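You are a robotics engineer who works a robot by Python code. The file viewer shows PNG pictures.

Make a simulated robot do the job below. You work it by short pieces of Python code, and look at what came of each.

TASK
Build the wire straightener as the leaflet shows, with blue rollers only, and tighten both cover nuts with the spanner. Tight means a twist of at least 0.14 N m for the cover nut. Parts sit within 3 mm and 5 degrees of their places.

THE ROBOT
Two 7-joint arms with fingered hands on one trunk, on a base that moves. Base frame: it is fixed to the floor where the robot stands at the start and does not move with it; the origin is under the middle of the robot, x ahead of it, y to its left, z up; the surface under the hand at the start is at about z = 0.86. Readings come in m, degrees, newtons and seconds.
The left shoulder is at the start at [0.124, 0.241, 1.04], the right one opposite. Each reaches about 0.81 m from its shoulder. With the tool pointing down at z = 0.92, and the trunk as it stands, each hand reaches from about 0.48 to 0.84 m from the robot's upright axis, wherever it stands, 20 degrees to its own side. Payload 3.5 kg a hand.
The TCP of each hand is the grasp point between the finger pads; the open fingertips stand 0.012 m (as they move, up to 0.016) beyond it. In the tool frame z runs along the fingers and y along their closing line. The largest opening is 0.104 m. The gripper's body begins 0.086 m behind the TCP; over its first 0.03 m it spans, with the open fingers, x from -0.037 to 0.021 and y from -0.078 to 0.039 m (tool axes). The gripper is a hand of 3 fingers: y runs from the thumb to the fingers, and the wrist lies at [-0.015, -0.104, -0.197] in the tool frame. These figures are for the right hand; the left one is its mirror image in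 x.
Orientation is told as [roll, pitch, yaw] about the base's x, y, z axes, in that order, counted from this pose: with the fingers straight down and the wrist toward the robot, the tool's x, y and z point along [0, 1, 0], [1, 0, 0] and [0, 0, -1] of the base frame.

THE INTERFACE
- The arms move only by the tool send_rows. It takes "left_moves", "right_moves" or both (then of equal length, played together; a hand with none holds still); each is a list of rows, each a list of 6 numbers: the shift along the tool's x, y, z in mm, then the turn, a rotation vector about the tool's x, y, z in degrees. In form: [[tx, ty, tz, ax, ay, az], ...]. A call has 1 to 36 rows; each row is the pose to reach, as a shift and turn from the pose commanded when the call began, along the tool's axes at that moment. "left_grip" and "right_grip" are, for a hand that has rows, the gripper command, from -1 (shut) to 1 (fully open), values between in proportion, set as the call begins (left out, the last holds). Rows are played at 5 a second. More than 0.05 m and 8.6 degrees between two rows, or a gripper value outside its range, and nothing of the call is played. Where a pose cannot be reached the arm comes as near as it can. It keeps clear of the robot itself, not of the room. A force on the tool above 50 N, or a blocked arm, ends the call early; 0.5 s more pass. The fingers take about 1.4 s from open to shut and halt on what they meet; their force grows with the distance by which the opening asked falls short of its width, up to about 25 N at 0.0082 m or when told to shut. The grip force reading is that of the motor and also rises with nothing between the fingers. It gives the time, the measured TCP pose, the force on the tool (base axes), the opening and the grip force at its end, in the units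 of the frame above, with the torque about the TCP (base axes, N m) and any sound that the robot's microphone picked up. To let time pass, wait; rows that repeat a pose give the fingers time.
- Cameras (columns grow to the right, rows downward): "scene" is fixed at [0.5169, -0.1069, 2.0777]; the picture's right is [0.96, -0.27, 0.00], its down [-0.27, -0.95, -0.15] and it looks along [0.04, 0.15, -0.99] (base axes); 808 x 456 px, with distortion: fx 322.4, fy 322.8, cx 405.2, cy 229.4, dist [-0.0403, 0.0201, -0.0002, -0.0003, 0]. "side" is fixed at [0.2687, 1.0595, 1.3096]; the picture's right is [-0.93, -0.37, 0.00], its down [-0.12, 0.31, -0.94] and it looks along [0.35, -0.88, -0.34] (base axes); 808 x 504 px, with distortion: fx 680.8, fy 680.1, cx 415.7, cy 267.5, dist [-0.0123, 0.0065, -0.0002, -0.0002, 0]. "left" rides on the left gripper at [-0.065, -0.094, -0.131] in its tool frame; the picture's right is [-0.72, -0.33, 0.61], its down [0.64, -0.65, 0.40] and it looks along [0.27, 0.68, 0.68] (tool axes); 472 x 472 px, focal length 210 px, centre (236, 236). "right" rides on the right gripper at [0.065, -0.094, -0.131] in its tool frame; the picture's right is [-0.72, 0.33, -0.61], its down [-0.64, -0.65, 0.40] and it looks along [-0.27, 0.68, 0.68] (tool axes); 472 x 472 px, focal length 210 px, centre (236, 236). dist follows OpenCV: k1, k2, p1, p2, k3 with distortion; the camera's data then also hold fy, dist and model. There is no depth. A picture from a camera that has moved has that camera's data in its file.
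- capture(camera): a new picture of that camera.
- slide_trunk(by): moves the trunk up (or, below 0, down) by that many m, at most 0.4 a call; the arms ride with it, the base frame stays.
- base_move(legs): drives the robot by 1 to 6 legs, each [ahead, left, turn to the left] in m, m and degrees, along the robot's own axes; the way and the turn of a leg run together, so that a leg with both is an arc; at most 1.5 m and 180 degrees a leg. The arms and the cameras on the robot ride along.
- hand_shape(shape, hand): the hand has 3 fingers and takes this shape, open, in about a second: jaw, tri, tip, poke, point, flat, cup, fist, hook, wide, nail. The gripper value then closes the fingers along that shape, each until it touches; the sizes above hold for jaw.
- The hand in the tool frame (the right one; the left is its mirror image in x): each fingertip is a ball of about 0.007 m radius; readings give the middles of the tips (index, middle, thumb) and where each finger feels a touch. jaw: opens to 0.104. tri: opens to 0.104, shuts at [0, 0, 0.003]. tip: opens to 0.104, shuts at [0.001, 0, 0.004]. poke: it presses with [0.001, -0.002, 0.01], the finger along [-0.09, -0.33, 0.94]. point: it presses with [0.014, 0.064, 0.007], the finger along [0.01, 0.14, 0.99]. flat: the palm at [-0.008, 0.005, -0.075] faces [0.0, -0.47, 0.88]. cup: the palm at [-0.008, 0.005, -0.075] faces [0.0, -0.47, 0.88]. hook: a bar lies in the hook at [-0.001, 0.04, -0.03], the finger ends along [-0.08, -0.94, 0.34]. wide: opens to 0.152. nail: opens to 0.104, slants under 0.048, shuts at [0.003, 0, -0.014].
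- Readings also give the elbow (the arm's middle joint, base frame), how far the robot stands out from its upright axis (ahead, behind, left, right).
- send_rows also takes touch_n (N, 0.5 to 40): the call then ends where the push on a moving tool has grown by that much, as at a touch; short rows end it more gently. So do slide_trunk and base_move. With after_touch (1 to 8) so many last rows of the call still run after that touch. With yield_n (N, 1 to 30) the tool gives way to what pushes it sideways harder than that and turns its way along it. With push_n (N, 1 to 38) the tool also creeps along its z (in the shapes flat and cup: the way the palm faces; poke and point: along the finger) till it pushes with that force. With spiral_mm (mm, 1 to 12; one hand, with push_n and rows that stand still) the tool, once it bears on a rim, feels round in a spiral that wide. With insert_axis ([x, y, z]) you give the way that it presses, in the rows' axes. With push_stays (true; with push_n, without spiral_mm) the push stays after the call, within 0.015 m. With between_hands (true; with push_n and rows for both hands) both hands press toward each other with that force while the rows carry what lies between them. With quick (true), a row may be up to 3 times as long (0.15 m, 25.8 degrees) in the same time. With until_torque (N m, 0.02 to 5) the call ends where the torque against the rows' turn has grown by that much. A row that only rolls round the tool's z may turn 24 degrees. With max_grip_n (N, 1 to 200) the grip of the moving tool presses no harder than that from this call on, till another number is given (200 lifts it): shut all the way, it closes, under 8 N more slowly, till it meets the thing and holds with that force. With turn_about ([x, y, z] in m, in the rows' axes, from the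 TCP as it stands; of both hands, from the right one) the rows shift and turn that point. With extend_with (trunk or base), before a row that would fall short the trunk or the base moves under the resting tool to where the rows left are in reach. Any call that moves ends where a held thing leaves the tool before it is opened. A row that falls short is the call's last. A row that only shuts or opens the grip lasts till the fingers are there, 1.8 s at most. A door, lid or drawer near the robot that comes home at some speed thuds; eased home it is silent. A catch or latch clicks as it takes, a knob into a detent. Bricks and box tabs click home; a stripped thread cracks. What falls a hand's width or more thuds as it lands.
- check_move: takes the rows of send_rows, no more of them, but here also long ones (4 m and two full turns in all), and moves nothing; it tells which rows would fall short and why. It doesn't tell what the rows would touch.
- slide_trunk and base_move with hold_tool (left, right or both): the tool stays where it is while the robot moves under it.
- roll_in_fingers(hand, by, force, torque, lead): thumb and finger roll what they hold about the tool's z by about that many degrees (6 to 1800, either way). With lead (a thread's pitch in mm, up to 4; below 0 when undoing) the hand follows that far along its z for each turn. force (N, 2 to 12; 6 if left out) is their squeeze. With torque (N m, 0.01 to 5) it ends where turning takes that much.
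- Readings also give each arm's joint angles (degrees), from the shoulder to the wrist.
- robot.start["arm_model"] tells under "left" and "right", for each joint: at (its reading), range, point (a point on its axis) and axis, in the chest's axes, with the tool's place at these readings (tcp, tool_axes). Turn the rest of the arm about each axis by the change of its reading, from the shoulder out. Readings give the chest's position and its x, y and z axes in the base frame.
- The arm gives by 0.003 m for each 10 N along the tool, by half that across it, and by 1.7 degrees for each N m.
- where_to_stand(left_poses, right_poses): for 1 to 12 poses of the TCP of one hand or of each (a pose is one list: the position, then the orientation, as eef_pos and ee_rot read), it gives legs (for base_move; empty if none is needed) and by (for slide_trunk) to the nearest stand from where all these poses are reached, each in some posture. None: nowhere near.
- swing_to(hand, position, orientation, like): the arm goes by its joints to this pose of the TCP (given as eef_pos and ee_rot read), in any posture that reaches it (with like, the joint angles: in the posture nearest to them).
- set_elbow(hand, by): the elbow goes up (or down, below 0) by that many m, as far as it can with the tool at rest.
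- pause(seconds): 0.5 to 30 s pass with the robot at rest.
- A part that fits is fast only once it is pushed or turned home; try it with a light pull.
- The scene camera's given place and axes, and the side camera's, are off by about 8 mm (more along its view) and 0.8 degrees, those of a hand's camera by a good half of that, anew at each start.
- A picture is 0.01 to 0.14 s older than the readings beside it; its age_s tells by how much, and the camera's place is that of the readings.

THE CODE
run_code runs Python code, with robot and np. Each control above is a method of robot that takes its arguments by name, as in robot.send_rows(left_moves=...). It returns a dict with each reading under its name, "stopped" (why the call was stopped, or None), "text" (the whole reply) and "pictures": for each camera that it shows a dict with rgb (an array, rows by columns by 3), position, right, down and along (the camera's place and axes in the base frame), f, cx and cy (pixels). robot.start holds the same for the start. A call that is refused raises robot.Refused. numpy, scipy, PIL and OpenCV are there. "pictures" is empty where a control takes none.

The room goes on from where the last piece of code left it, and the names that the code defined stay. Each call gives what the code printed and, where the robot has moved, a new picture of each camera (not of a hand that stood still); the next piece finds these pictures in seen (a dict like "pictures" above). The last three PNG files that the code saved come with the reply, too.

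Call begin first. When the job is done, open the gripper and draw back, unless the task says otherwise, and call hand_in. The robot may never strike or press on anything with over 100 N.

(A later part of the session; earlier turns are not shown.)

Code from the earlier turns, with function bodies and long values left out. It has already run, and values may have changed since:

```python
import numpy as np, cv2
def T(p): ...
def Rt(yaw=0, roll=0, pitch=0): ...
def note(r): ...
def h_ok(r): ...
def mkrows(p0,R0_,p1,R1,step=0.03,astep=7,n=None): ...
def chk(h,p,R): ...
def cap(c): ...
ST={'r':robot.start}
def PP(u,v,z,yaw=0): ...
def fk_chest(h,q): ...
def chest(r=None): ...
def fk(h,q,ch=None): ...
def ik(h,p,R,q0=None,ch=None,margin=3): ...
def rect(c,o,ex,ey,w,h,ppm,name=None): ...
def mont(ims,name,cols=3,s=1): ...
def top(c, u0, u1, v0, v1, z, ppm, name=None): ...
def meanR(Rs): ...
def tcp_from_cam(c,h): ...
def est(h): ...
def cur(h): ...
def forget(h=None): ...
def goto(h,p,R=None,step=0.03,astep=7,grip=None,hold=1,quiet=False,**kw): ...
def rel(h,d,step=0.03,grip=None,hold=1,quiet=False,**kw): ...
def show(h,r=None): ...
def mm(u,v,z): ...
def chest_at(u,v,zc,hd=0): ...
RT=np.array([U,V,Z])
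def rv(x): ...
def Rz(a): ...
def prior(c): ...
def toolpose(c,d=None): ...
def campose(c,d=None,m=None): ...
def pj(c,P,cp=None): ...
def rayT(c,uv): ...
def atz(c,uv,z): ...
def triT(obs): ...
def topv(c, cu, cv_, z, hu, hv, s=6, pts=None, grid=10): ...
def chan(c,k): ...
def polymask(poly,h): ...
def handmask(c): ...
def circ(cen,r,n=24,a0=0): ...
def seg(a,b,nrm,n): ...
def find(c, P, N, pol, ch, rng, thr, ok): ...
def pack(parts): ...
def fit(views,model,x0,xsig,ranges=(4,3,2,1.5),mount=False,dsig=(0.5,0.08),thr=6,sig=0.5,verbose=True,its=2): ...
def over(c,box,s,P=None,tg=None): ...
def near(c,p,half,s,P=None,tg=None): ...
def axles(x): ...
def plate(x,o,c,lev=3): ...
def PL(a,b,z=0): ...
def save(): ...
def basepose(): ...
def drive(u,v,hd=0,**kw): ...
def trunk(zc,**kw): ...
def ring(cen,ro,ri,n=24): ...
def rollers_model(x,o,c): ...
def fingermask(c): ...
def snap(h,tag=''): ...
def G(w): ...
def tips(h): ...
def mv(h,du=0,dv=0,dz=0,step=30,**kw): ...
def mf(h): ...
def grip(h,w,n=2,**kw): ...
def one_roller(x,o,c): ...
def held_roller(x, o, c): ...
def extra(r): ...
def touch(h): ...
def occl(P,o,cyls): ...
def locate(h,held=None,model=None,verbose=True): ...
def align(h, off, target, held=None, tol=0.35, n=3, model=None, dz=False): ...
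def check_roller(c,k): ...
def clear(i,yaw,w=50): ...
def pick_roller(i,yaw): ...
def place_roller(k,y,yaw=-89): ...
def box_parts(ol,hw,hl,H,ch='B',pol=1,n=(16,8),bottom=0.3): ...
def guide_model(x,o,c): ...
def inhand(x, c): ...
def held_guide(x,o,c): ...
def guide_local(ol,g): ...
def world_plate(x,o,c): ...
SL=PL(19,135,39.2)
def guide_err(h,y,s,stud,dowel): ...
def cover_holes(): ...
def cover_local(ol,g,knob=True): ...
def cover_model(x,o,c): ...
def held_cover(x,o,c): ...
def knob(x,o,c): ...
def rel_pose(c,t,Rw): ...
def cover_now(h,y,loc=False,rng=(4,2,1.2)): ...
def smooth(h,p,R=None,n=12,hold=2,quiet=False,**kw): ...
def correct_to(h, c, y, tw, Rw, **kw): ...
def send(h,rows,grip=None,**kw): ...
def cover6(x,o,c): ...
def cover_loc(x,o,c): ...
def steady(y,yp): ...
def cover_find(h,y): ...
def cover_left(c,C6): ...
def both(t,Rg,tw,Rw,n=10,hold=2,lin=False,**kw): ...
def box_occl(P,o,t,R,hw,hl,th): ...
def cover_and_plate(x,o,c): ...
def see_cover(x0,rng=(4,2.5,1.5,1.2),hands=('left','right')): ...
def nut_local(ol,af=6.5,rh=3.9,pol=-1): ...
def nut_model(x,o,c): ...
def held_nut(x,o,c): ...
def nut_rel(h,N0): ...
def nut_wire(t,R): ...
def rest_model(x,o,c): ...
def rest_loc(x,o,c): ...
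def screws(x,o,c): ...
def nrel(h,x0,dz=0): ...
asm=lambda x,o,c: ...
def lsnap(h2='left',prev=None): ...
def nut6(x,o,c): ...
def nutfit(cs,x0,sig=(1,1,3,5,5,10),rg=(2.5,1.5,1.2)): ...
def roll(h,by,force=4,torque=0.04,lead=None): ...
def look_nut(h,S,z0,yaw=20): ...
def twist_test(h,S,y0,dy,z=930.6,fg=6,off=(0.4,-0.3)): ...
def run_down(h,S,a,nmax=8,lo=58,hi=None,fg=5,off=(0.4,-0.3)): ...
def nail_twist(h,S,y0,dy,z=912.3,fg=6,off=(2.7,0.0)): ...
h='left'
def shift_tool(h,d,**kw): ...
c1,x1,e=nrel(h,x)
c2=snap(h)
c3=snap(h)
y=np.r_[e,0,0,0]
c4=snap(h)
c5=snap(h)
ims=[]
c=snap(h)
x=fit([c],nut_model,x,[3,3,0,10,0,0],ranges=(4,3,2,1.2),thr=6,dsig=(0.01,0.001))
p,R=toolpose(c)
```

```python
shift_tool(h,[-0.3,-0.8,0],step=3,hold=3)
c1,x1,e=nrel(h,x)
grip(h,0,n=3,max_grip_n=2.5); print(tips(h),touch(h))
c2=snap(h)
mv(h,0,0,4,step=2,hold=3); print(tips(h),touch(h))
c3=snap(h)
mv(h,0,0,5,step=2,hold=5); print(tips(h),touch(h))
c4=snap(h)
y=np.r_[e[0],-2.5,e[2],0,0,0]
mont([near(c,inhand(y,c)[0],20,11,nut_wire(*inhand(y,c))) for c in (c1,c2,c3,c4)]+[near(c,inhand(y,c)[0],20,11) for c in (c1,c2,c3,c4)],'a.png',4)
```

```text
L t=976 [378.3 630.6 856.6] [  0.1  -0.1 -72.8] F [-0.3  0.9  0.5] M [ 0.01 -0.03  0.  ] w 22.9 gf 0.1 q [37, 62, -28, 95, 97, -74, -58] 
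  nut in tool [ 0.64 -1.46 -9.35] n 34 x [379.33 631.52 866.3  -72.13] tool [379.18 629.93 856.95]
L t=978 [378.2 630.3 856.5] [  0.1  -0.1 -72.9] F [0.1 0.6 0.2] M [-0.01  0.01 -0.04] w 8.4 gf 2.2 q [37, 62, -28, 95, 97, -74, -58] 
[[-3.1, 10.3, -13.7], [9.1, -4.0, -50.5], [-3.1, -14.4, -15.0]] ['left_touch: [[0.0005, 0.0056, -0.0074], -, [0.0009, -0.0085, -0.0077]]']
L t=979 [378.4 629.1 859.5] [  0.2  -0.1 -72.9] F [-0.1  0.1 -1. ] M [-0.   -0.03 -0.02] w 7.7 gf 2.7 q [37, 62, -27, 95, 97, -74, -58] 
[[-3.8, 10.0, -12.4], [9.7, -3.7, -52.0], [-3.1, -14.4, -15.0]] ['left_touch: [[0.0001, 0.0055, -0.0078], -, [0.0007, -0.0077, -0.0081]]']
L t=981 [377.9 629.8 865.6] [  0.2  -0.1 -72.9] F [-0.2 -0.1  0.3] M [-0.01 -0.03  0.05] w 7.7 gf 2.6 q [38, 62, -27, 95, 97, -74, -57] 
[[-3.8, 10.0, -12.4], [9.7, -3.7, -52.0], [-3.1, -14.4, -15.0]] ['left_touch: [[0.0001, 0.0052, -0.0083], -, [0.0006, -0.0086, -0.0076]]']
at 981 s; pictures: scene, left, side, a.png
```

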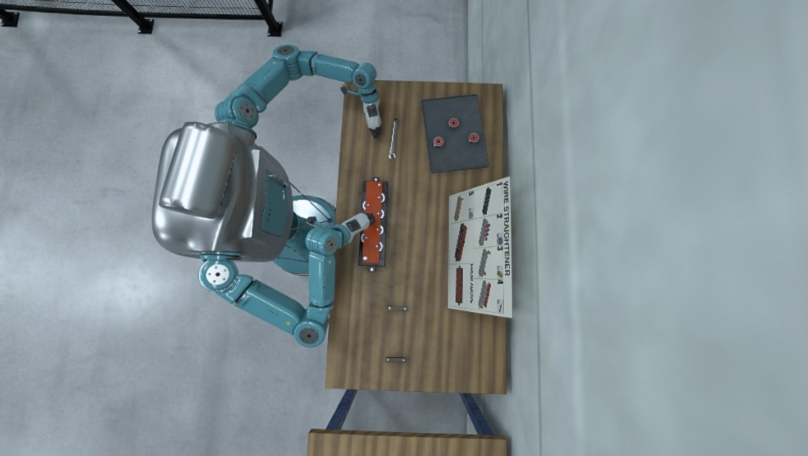

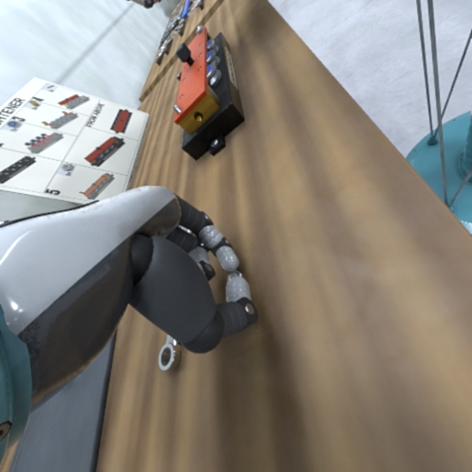

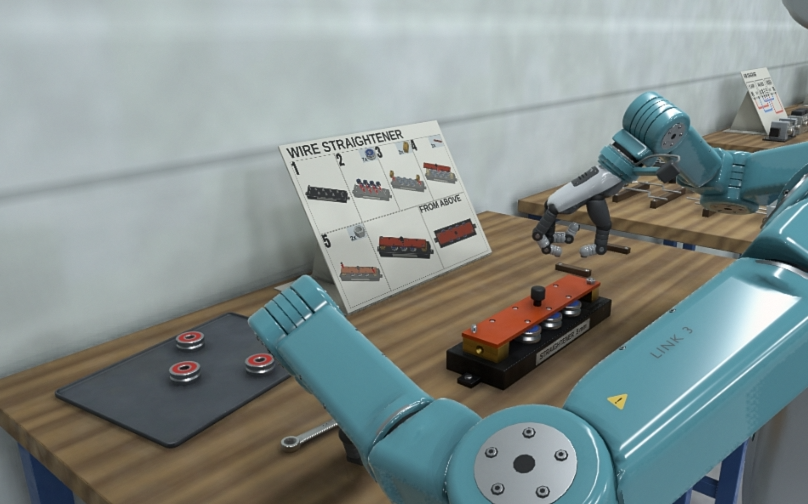

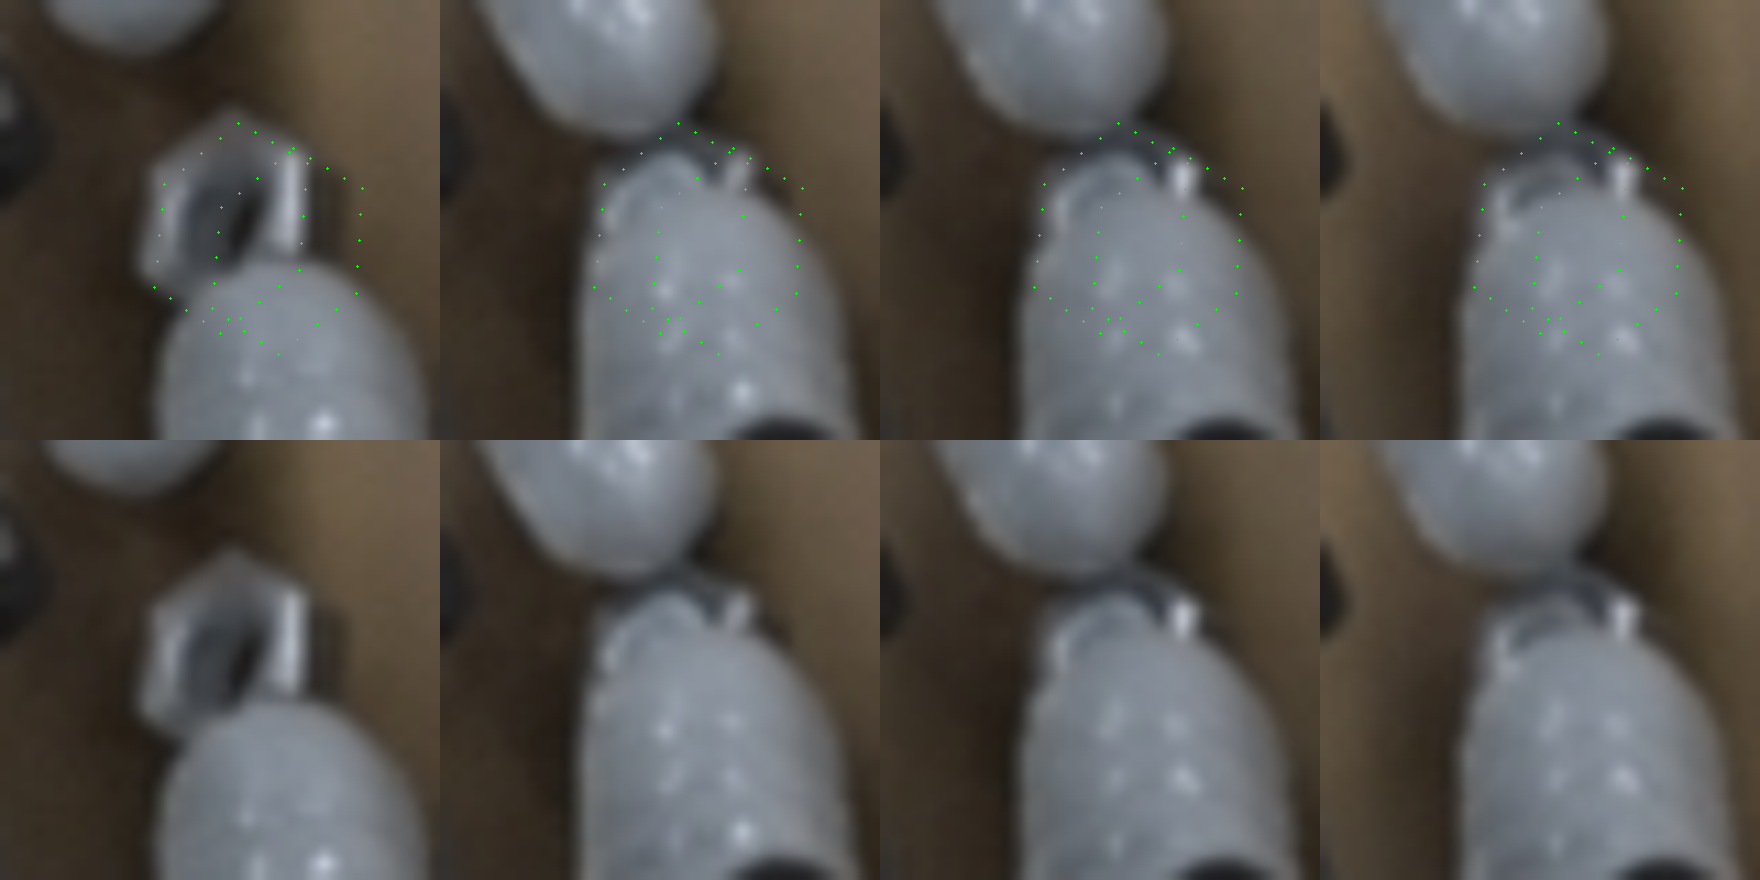

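```python
goto('right',mm(495,290,990),Rt(90),step=0.03,hold=0)
goto('right',mm(492,290,900),Rt(90),step=0.015,hold=2,touch_n=8)
smooth(h,mm(395,480,880),Rt(-25),n=22,hold=0); print(touch(h),ST['r']['left_width'])
assert touch(h)
smooth(h,mm(400,470,945),Rt(-20),n=10,hold=0); print(touch(h),ST['r']['left_width'])
assert touch(h)
o=RT@Rt(-20)@[0.5,-1.8,0]
smooth(h,mm(SL[0]-o[0],SL[1]-o[1],940),Rt(-20),n=12,hold=2); print(touch(h),ST['r']['left_width'])
c=locate(h,(28,0,40),asm); cr=lsnap('right')
t,R=inhand(y,c); print(t,toolpose(c)[0]); Ps=circ(SL,3.2,12)[0]
mont([near(c,t,30,10,np.r_[Ps]),near(cr,(t+SL)/2,30,10,np.r_[nut_wire(t,R),Ps]),near(cr,(t+SL)/2,30,10)],'a.png',3)
```

```text
R t=983 [494.1 291.7 988.7] [ 0.3  0.  90.1] F [-0.5  0.4  0.4] M [-0.01 -0.01  0.03] w 24.4 gf 0.0 q [86, 7, -56, 55, 88, -83, -47] 
R t=988 [492.2 291.5 899.5] [ 0.3  0.  90. ] F [ 0.1  0.8 -0.5] M [-0.01  0.01  0.02] w 24.4 gf 0.0 q [78, 7, -59, 55, 86, -75, -52] 
L t=992 [395.6 480.4 880.7] [  0.1   0.2 -25.2] F [ 0.7 -0.3 -0.6] M [-0.04  0.05  0.  ] w 7.7 gf 2.3 q [41, 45, -37, 123, 43, -79, 27] 
['left_touch: [[-0.0006, 0.0055, -0.0071], -, [0.0012, -0.0083, -0.0068]]'] 0.0077
L t=994 [400.2 470.6 945. ] [  0.1  -0.1 -20. ] F [-0.6  0.3  0.9] M [ 0.   -0.04 -0.02] w 7.7 gf 2.9 q [51, 41, -35, 125, 45, -92, 34] 
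['left_touch: [[-0.0007, 0.005, -0.007], -, [0.0011, -0.0079, -0.0081]]'] 0.0077
L t=997 [412.2 388.3 939.2] [  0.    0.  -20.1] F [ 0.5 -0.5 -0.2] M [ 0.01 -0.01 -0.02] w 7.7 gf 2.8 q [57, 27, -45, 119, 36, -96, 40] 
['left_touch: [[-0.0004, 0.0055, -0.0084], -, [0.001, -0.0074, -0.0073]]'] 0.0077
  locate n 124 med 0.28 d [ 0.08  0.42 -0.26 -0.01  0.02  0.04] sd [0.13 0.1  0.17]
[410.4219 389.7333 948.3609] [412.5504 388.2799 939.0136]
at 997 s; pictures: scene, right, left, side, a.png
```

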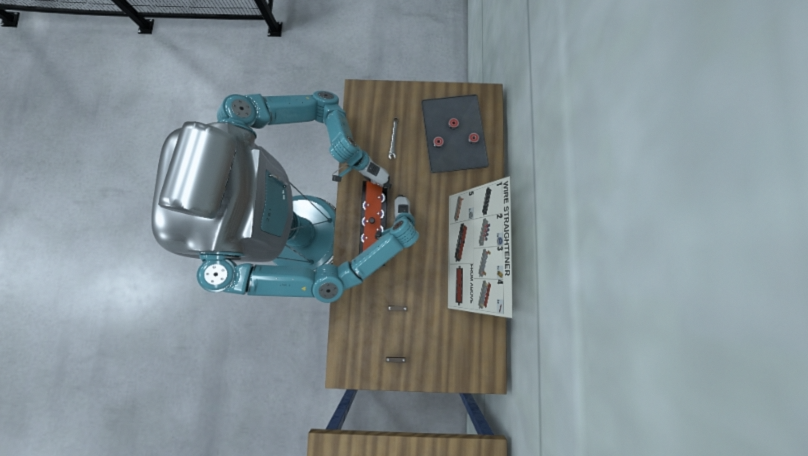

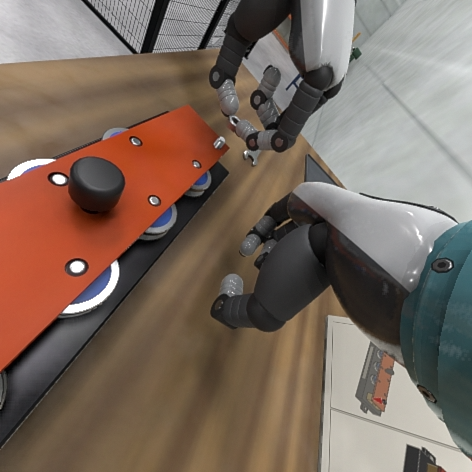

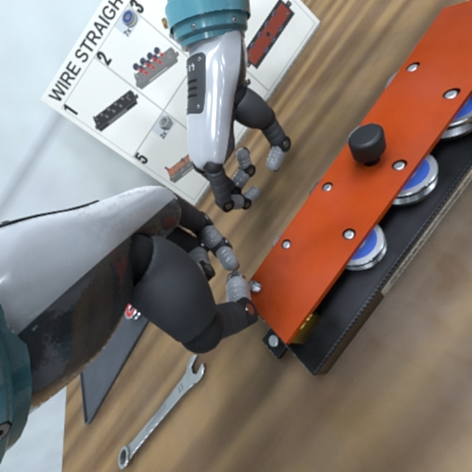

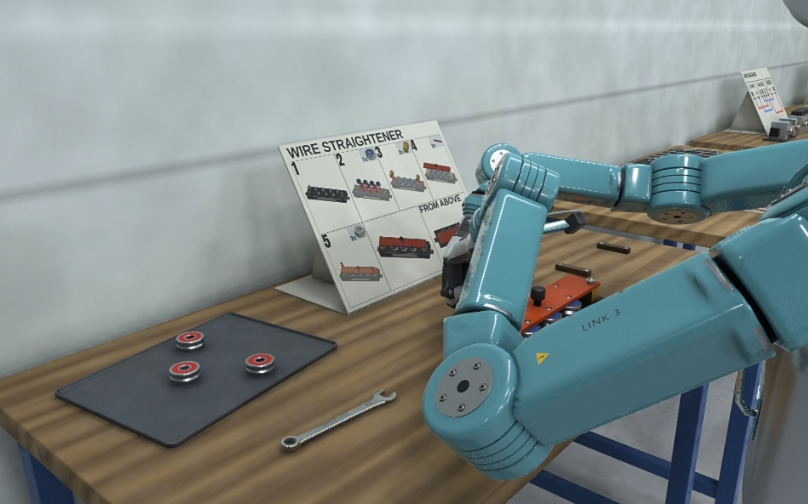

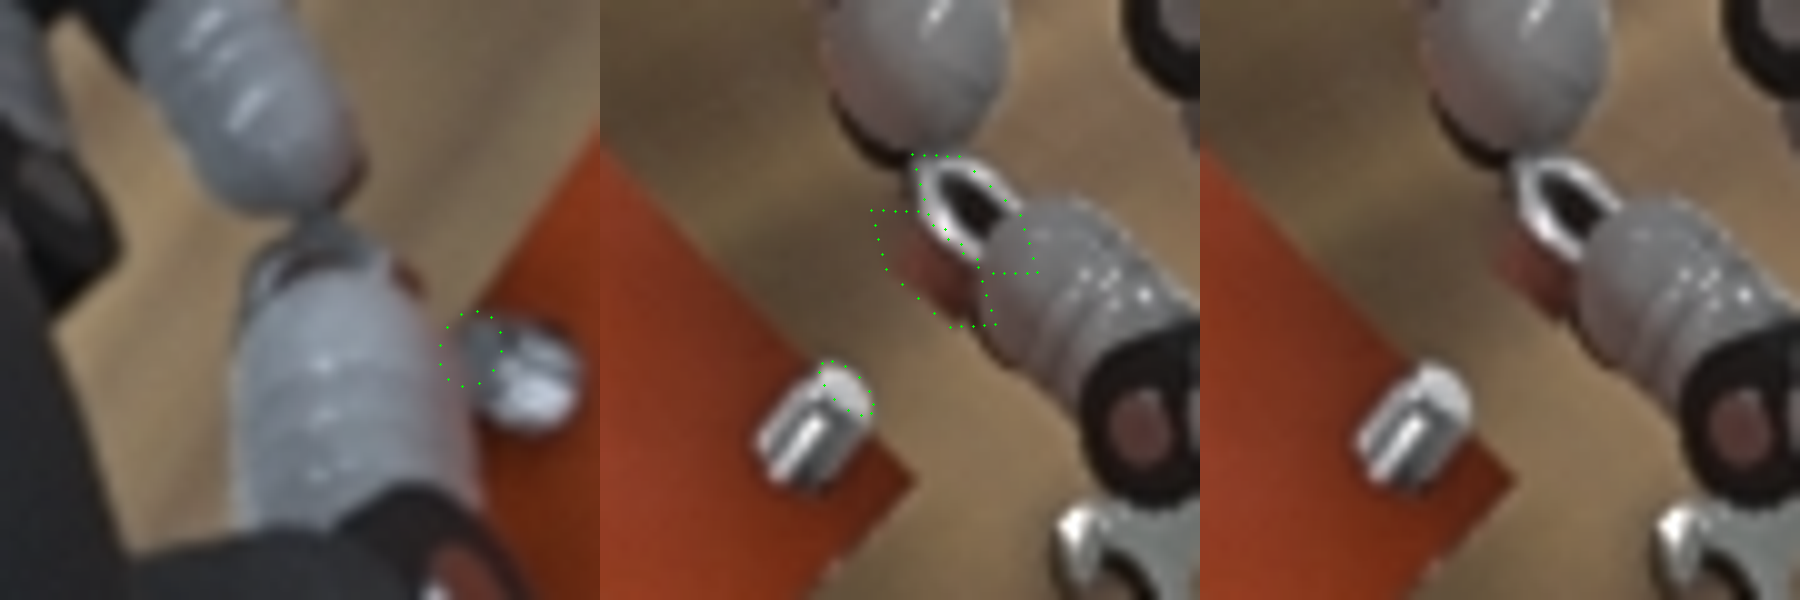

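```python
def ballmask(c,holder,r=7.6):
    p,R=toolpose(holder); m=np.zeros((472,472),np.uint8); o,Rc=campose(c); tp=np.array(holder['tips'])*1000
    for k,back in ((0,np.array([0,0.8,-0.6])),(2,np.array([0,-0.8,-0.6]))):
        for s in np.arange(0,20,1.):
            cen=p+R@(tp[k]+back*s); n=(cen-o)/np.linalg.norm(cen-o); a=np.cross(n,[0,0,1.]); a/=np.linalg.norm(a); b=np.cross(n,a)
            ring=cen+r*(np.cos(np.linspace(0,6.283,24))[:,None]*a+np.sin(np.linspace(0,6.283,24))[:,None]*b)
            if np.linalg.norm(cen-o)<np.linalg.norm(p+R@y[:3]-o)+1: cv2.fillPoly(m,[np.round(pj(c,ring)).astype(np.int32)],1)
    return m.astype(bool)
def held_fit(c,cr,y0,sig=(1.5,1.5,1.5,6,6,3)):
    vs=[]
    for k in (c,cr):
        d=dict(k); d['mask']=ballmask(k,c); d['pri']=toolpose(k); d['d']=np.zeros(6); vs.append(d)
    def model(x,o,cc):
        t,R=inhand(x,c); P,N,pol,ch,ok,w=nut6(np.zeros(6),R.T@(o-t),None)
        if cc['h']=='left': ok=ok&False if False else ok
        return P@R.T+t,N@R.T,pol,ch,ok,w
    x=fit(vs,model,y0,list(sig),ranges=(2,1.5,1.2),thr=10,dsig=(0.15,0.02),sig=0.35)
    t,R=inhand(x,c); Pn=np.r_[nut_wire(t,R),circ([0,0,0],4,16)[0]@R.T+t]
    return x,[near(v,t-[0,0,2],16,18,Pn) for v in vs]+[near(v,t-[0,0,2],16,18) for v in vs]
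y2,ims=held_fit(c,cr,np.array([0.6,-1.8,-9.3,0,0,0.]))
mont(ims,'a.png',2)
```

```text
fit n 32 med|r| 0.17 x [ -2.11  -1.33 -10.63   3.25   6.61   0.4 ] sd [0.54 0.33 0.32 1.74 1.15 2.71]
at 997 s; pictures: a.png
```

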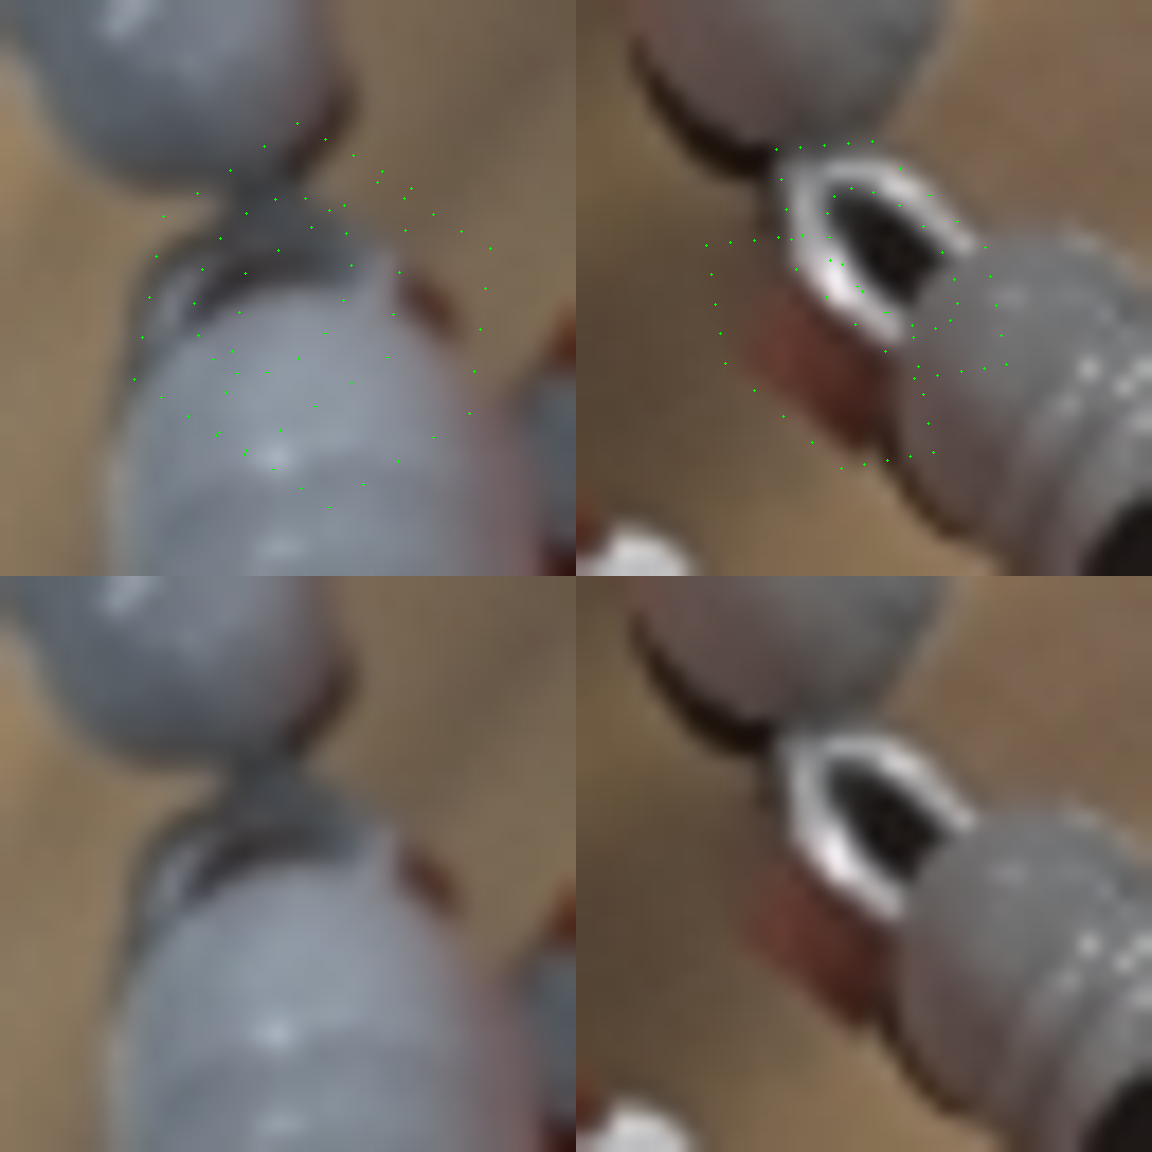

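```python
t2,_=inhand(y2,c); uv0=np.round(pj(cr,t2-[0,0,2]))
uvR=uv0+np.array([(885-576-288)/18-.5,(250-288)/18-.5]); uvL=pj(c,inhand(np.array([0.5,-2.4,-9.35,0,0,0]),c)[0])
Pq,res=triT([(c,uvL),(cr,uvR)]); p,R=toolpose(c); print(R.T@(Pq-p),res)
y=np.r_[R.T@(Pq-p),0,0,0]
offN=y[:3]+[0,0,6]
c,e=align(h,offN,SL,held=(28,0,40),model=asm,tol=5,n=0)
mv(h,e[0],e[1],e[2]+3.0,step=3,hold=2)
c,e=align(h,offN,SL,held=(28,0,40),model=asm,tol=0.35,n=3)
cr=lsnap('right'); t,R=inhand(y,c); print(touch(h))
mont([near(c,t,20,14,np.r_[Ps]),near(cr,(t+SL)/2,20,14,np.r_[nut_wire(t,R),Ps]),near(cr,(t+SL)/2,20,14)],'a.png',3)
```

```text
[ 0.1533 -2.8141 -9.701 ] [array([0.2, 0.1]), array([ 0.2, -0. ])]
  locate n 124 med 0.26 d [ 0.08  0.42 -0.27 -0.01  0.02  0.04] sd [0.13 0.1  0.17]
  err [  1.07  -1.33 -15.02]
L t=999 [413.5 387.2 927.8] [ -0.   -0.1 -20.1] F [-0.   0.7  0. ] M [0.01 0.01 0.  ] w 7.7 gf 2.3 q [56, 28, -46, 119, 35, -94, 39] 
  locate n 118 med 0.28 d [-0.58 -0.15 -0.17 -0.02  0.03  0.01] sd [0.13 0.1  0.17]
  err [ 0.19 -0.23 -3.75]
['left_touch: [[0.0003, 0.0049, -0.0079], -, [0.0008, -0.0084, -0.0071]]']
at 999 s; pictures: scene, left, side, a.png
```

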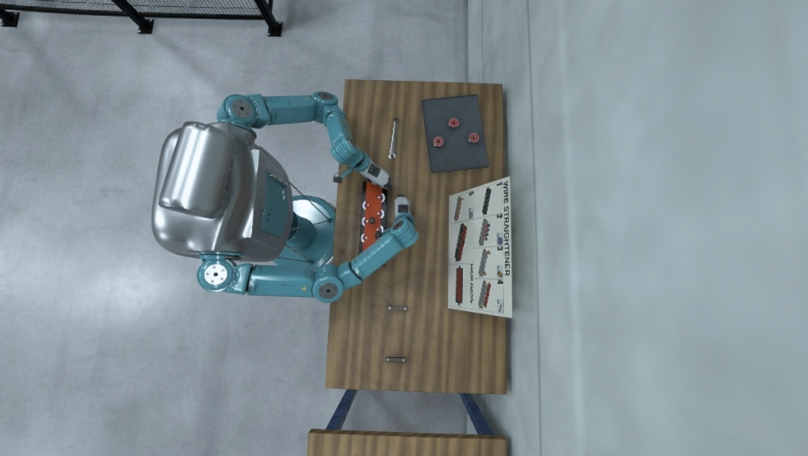

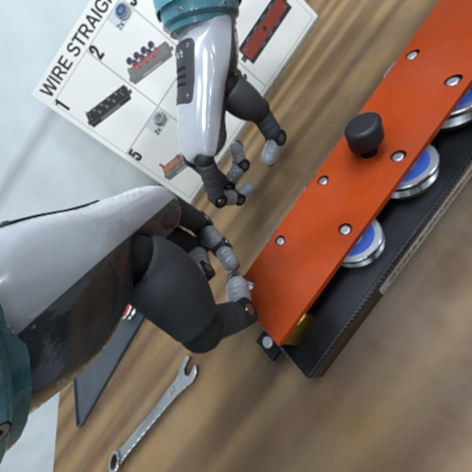

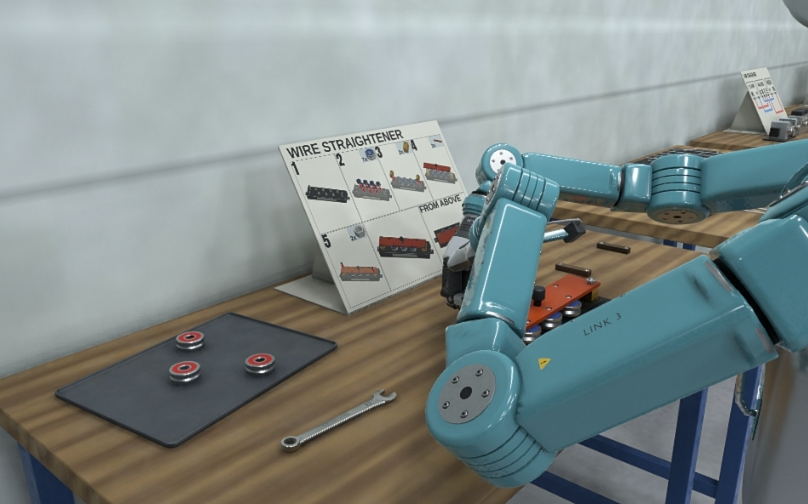

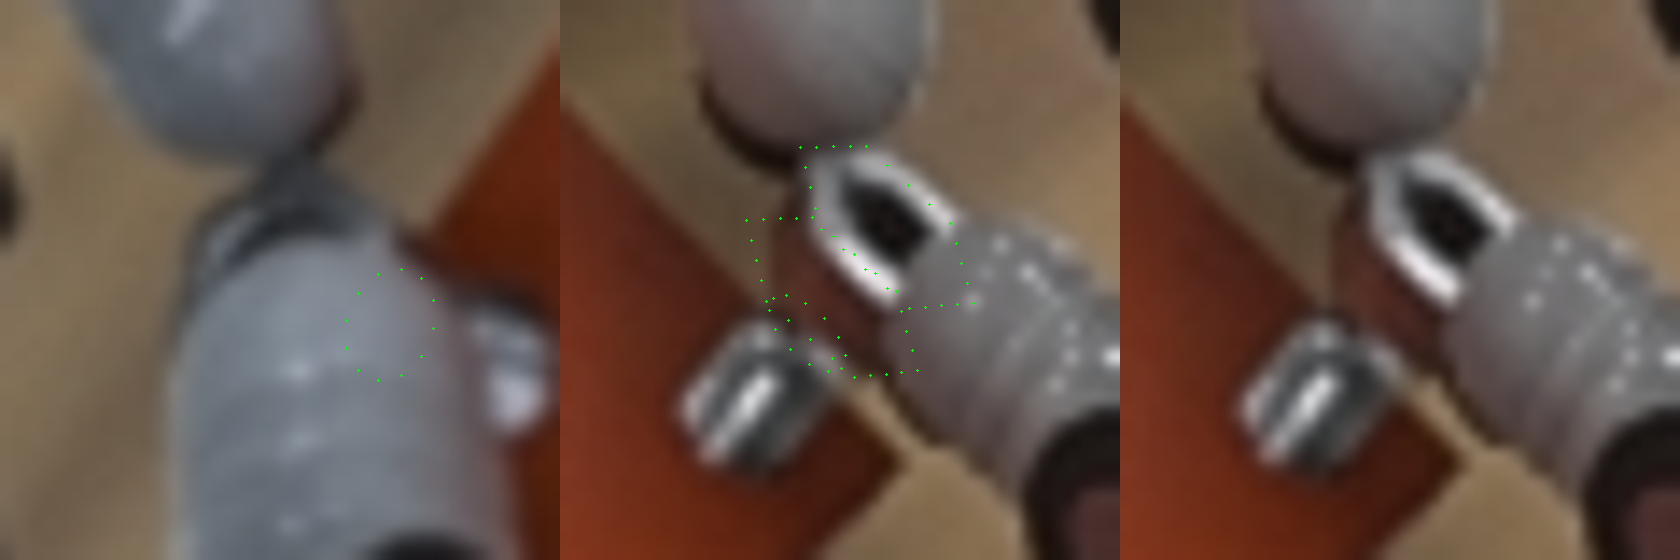

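```python
ims=[]
for i in range(9):
    corr=np.where(np.abs(e[:2])>0.4,e[:2]*0.6,0) if e[2]<-0.2 else np.zeros(2)
    mv(h,corr[0],corr[1],-1.0,step=2,hold=3,quiet=True); f=mf(h); c=locate(h,(28,0,40),asm,False); p,R=toolpose(c); e=SL-(p+R@offN)
    print(i,np.round(e,2),f,touch(h))
    cr=lsnap('right'); ims.append(near(cr,SL+[0,0,3],18,10))
    if f[2]>0.9 or not touch(h): break
mont(ims,'a.png',5)
```

```text
0 [ 0.15 -0.35 -2.33] [-0.25 -0.02 -0.05] ['left_touch: [[-0.0004, 0.0052, -0.0078], -, [0.0013, -0.0077, -0.0065]]']
1 [-0.79 -0.32 -1.22] [-0.26  0.21  0.03] ['left_touch: [[-0.0004, 0.0046, -0.0076], -, [0.0005, -0.0083, -0.0067]]']
2 [ 0.23  0.83 -0.24] [ 0.04 -0.15  0.08] ['left_touch: [[0.0001, 0.005, -0.0085], -, [0.001, -0.0079, -0.0059]]']
3 [0.23 0.69 0.93] [ 0.25  0.02 -0.15] ['left_touch: [[0.0005, 0.0047, -0.0076], -, [0.0019, -0.0084, -0.0068]]']
4 [0.28 0.72 1.98] [-0.21  0.24  0.11] ['left_touch: [[0.0002, 0.0046, -0.0079], -, [-0.0001, -0.0091, -0.0064]]']
5 [0.16 0.45 2.74] [-2.71  0.89  0.5 ] ['left_touch: [[-0.0016, 0.004, -0.0084], -, [0.0001, -0.0084, -0.0074]]']
6 [0.18 0.37 2.85] [-3.18  0.91  2.05] ['left_touch: [[-0.0007, 0.0039, -0.0084], -, [-0.0002, -0.0091, -0.0068]]']
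at 1005 s; pictures: scene, left, side, a.png
```

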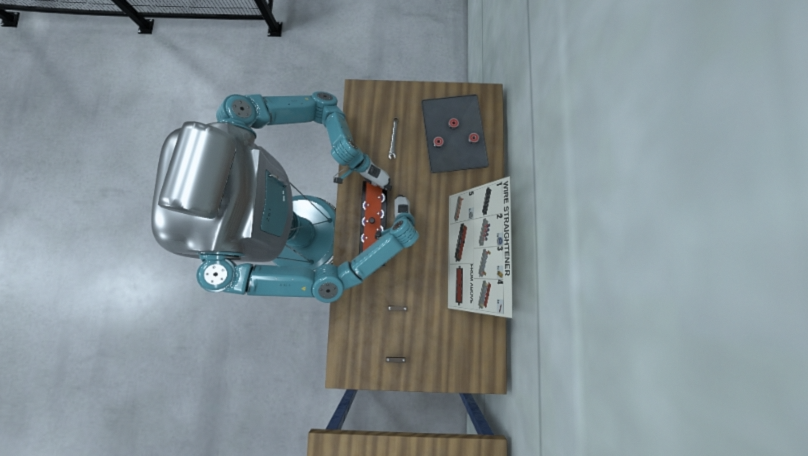

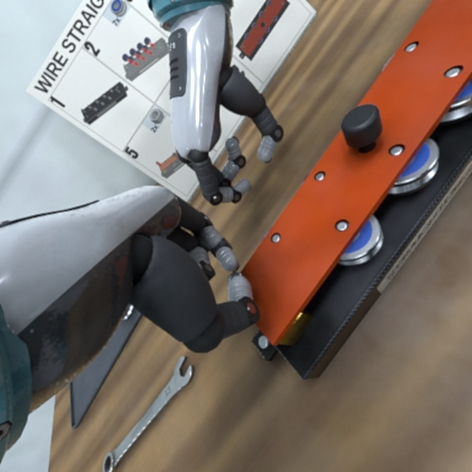

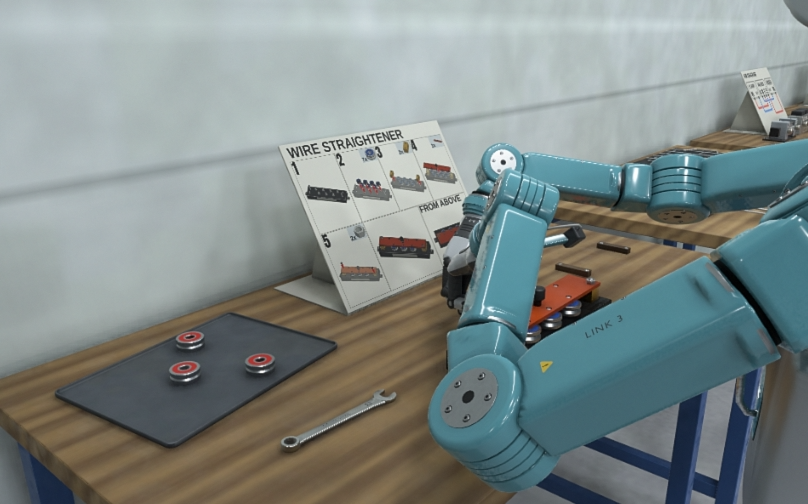

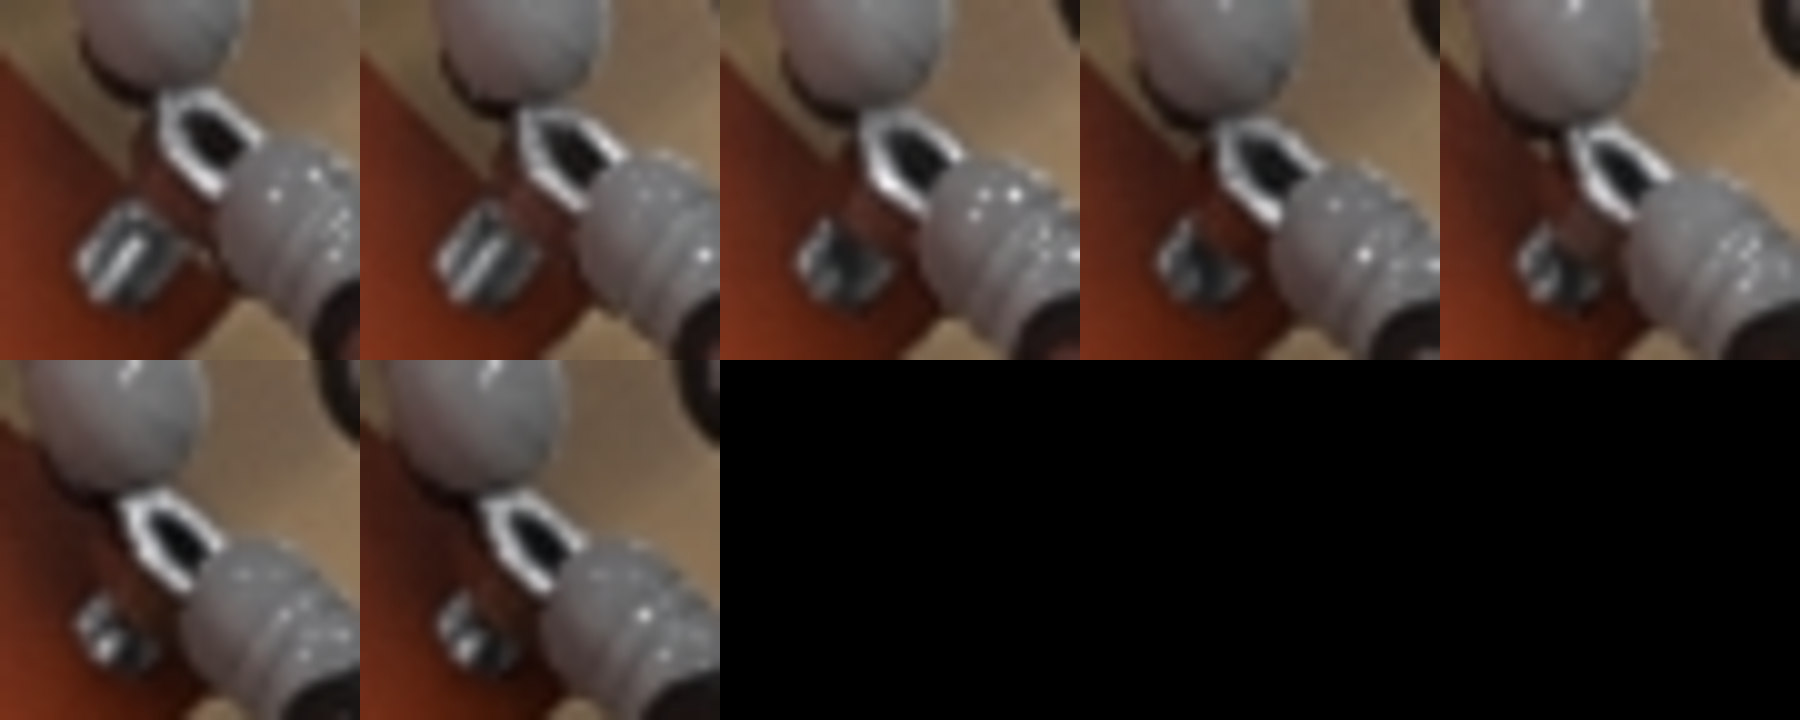

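```python
mv(h,-0.4,0.1,0.3,hold=1,quiet=True)
grip(h,22,n=2)
mv(h,0,0,8,step=3,hold=2,quiet=True)
xn=look_nut(h,SL,930.3,yaw=-20)
mv(h,0,0,50,step=15,hold=1,quiet=True)
```

```text
L t=1007 [414.7 385.9 919.9] [  0.   -0.  -20.1] F [-0.3  1.  -0.2] M [-0.03  0.01 -0.02] w 22.2 gf 0.0 q [55, 28, -47, 118, 34, -93, 39] 
  locate n 122 med 0.29 d [-0.5  -0.07 -0.34 -0.04  0.02  0.02] sd [0.13 0.1  0.17]
[412.7155 387.5495 928.6157]
nut [410.62 387.88 930.48   0.    -0.   -16.75] 150
at 1010 s; pictures: scene, left, side, a.png
```

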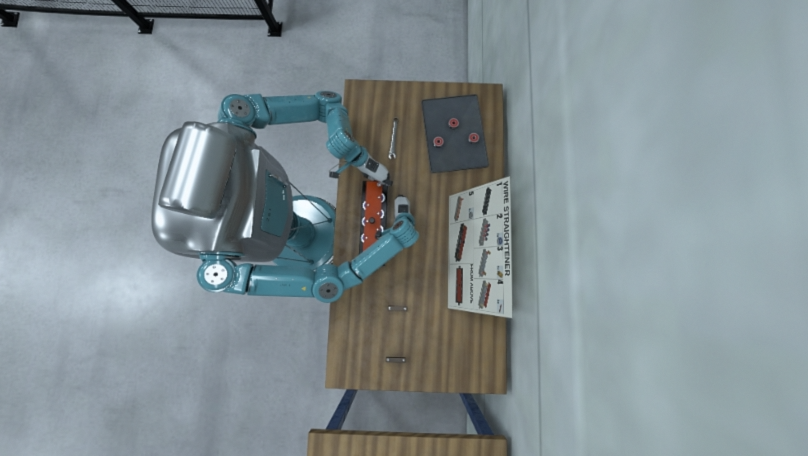

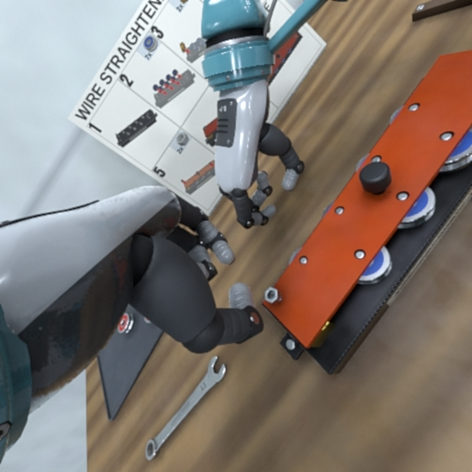

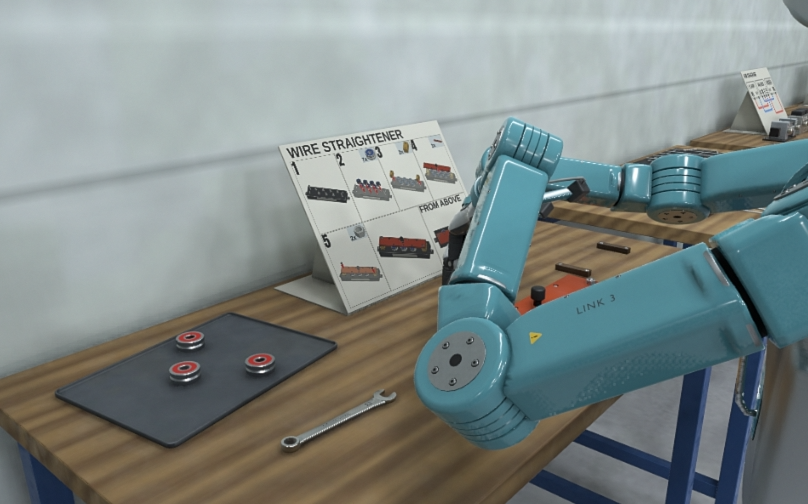

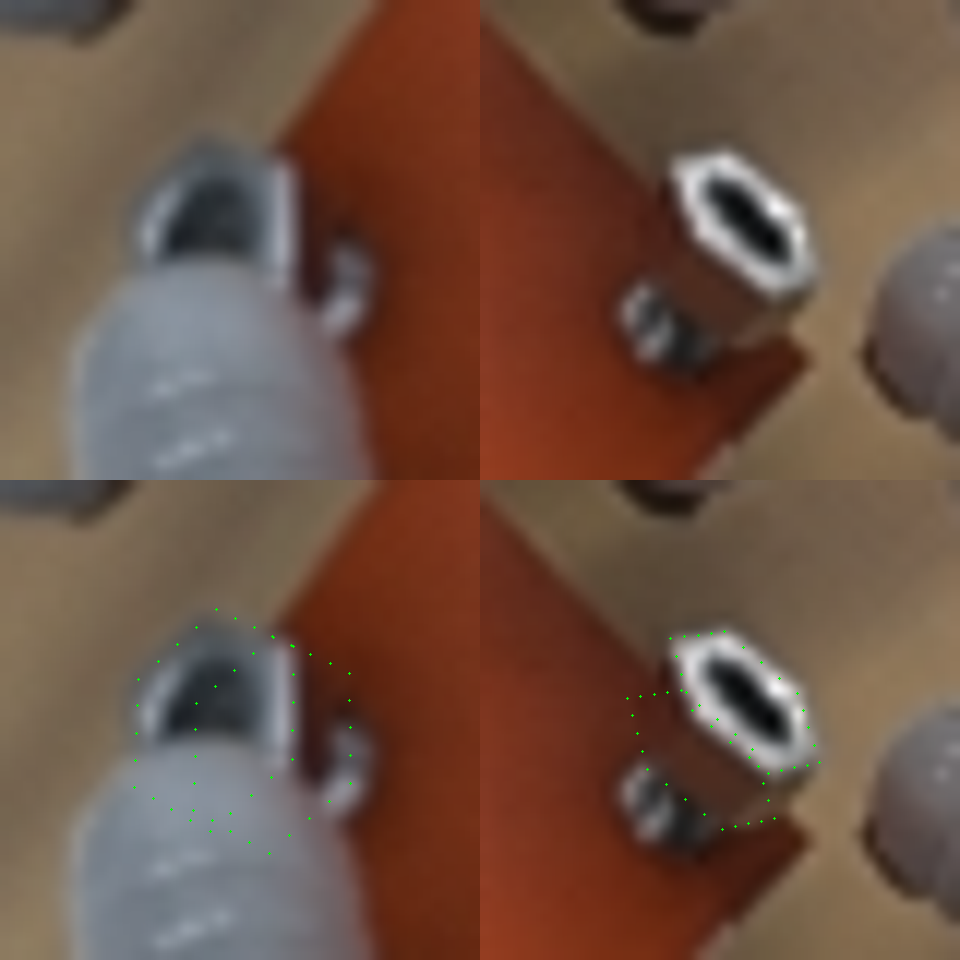

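```python
note(robot.hand_shape(shape='tip',hand=h)); grip(h,21,n=2); print(tips(h))
o=RT@Rt(-18)@[-0.4,-0.3,0]
goto(h,mm(SL[0]-o[0],SL[1]-o[1],948),Rt(-18),step=0.012,hold=2,quiet=True)
c,e=align(h,[-0.4,-0.3,0],[SL[0],SL[1],948],held=(28,-14,40),model=asm,tol=0.6,n=1,dz=True)
mv(h,0,0,e[2]-16,step=4,hold=2,touch_n=4)
c,e=align(h,[-0.4,-0.3,0],[SL[0],SL[1],932.0],held=(28,-14,40),model=asm,tol=0.5,n=2,dz=True)
if abs(e[2])>0.7: mv(h,0,0,e[2],hold=2,quiet=True); c=locate(h,(28,-14,40),asm); print(toolpose(c)[0])
roll(h,360,lead=1.25)
xn=look_nut(h,SL,929.2,yaw=-20)
```

```text
L t=1013 [412.3 386.7 978.2] [ -0.   -0.  -20.1] F [ 0.7 -0.1  0.2] M [0.03 0.01 0.  ] w 22.0 gf 0.0 q [62, 25, -43, 119, 40, -102, 40] 
[[-0.2, 17.2, 4.1], [8.9, -4.1, -47.5], [0.3, -18.5, 3.1]]
  locate n 126 med 0.25 d [ 0.28  0.24  0.03 -0.05  0.02  0.06] sd [0.13 0.09 0.17]
  err [-1.3  -0.59 -0.01]
  locate n 132 med 0.28 d [ 0.05  0.27 -0.14 -0.04  0.02  0.03] sd [0.13 0.1  0.17]
  err [0.19 0.08 1.28]
L t=1016 [409.9 388.1 933.1] [  0.1  -0.  -18.1] F [ 0.7  0.8 -0.7] M [-0.03  0.02  0.03] w 22.0 gf 0.0 q [56, 27, -46, 120, 34, -97, 41] 
  locate n 126 med 0.28 d [-0.33  0.43  0.16 -0.04  0.02  0.  ] sd [0.13 0.09 0.16]
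  err [ 1.61  0.04 -1.36]
  locate n 122 med 0.31 d [-0.39  0.53  0.22 -0.03  0.02 -0.  ] sd [0.13 0.09 0.17]
  err [-0.55 -0.06 -0.11]
  locate n 120 med 0.30 d [-0.33  0.47 -0.22 -0.02  0.02  0.01] sd [0.13 0.09 0.17]
  err [0.52 0.17 0.52]
['fingers rolled: 358.0', 'strokes: 11'] None
L t=1042 [411.  387.9 930.7] [  0.1  -0.  -18.1] F [-0.  -0.2  0.3] M [ 0.01 -0.02 -0.03] w 17.9 gf 0.0 q [56, 27, -46, 119, 34, -96, 41] 
[[-1.0, 15.9, 5.4], [9.1, -3.2, -43.9], [0.3, -18.5, 3.1]] []
  locate n 120 med 0.34 d [-0.52  0.21 -0.06 -0.05  0.03  0.01] sd [0.14 0.1  0.17]
[411.1276 388.1126 930.6636]
nut [410.61 388.17 928.86   0.    -0.   -21.52] 156
at 1042 s; pictures: scene, left, side, a.png
```

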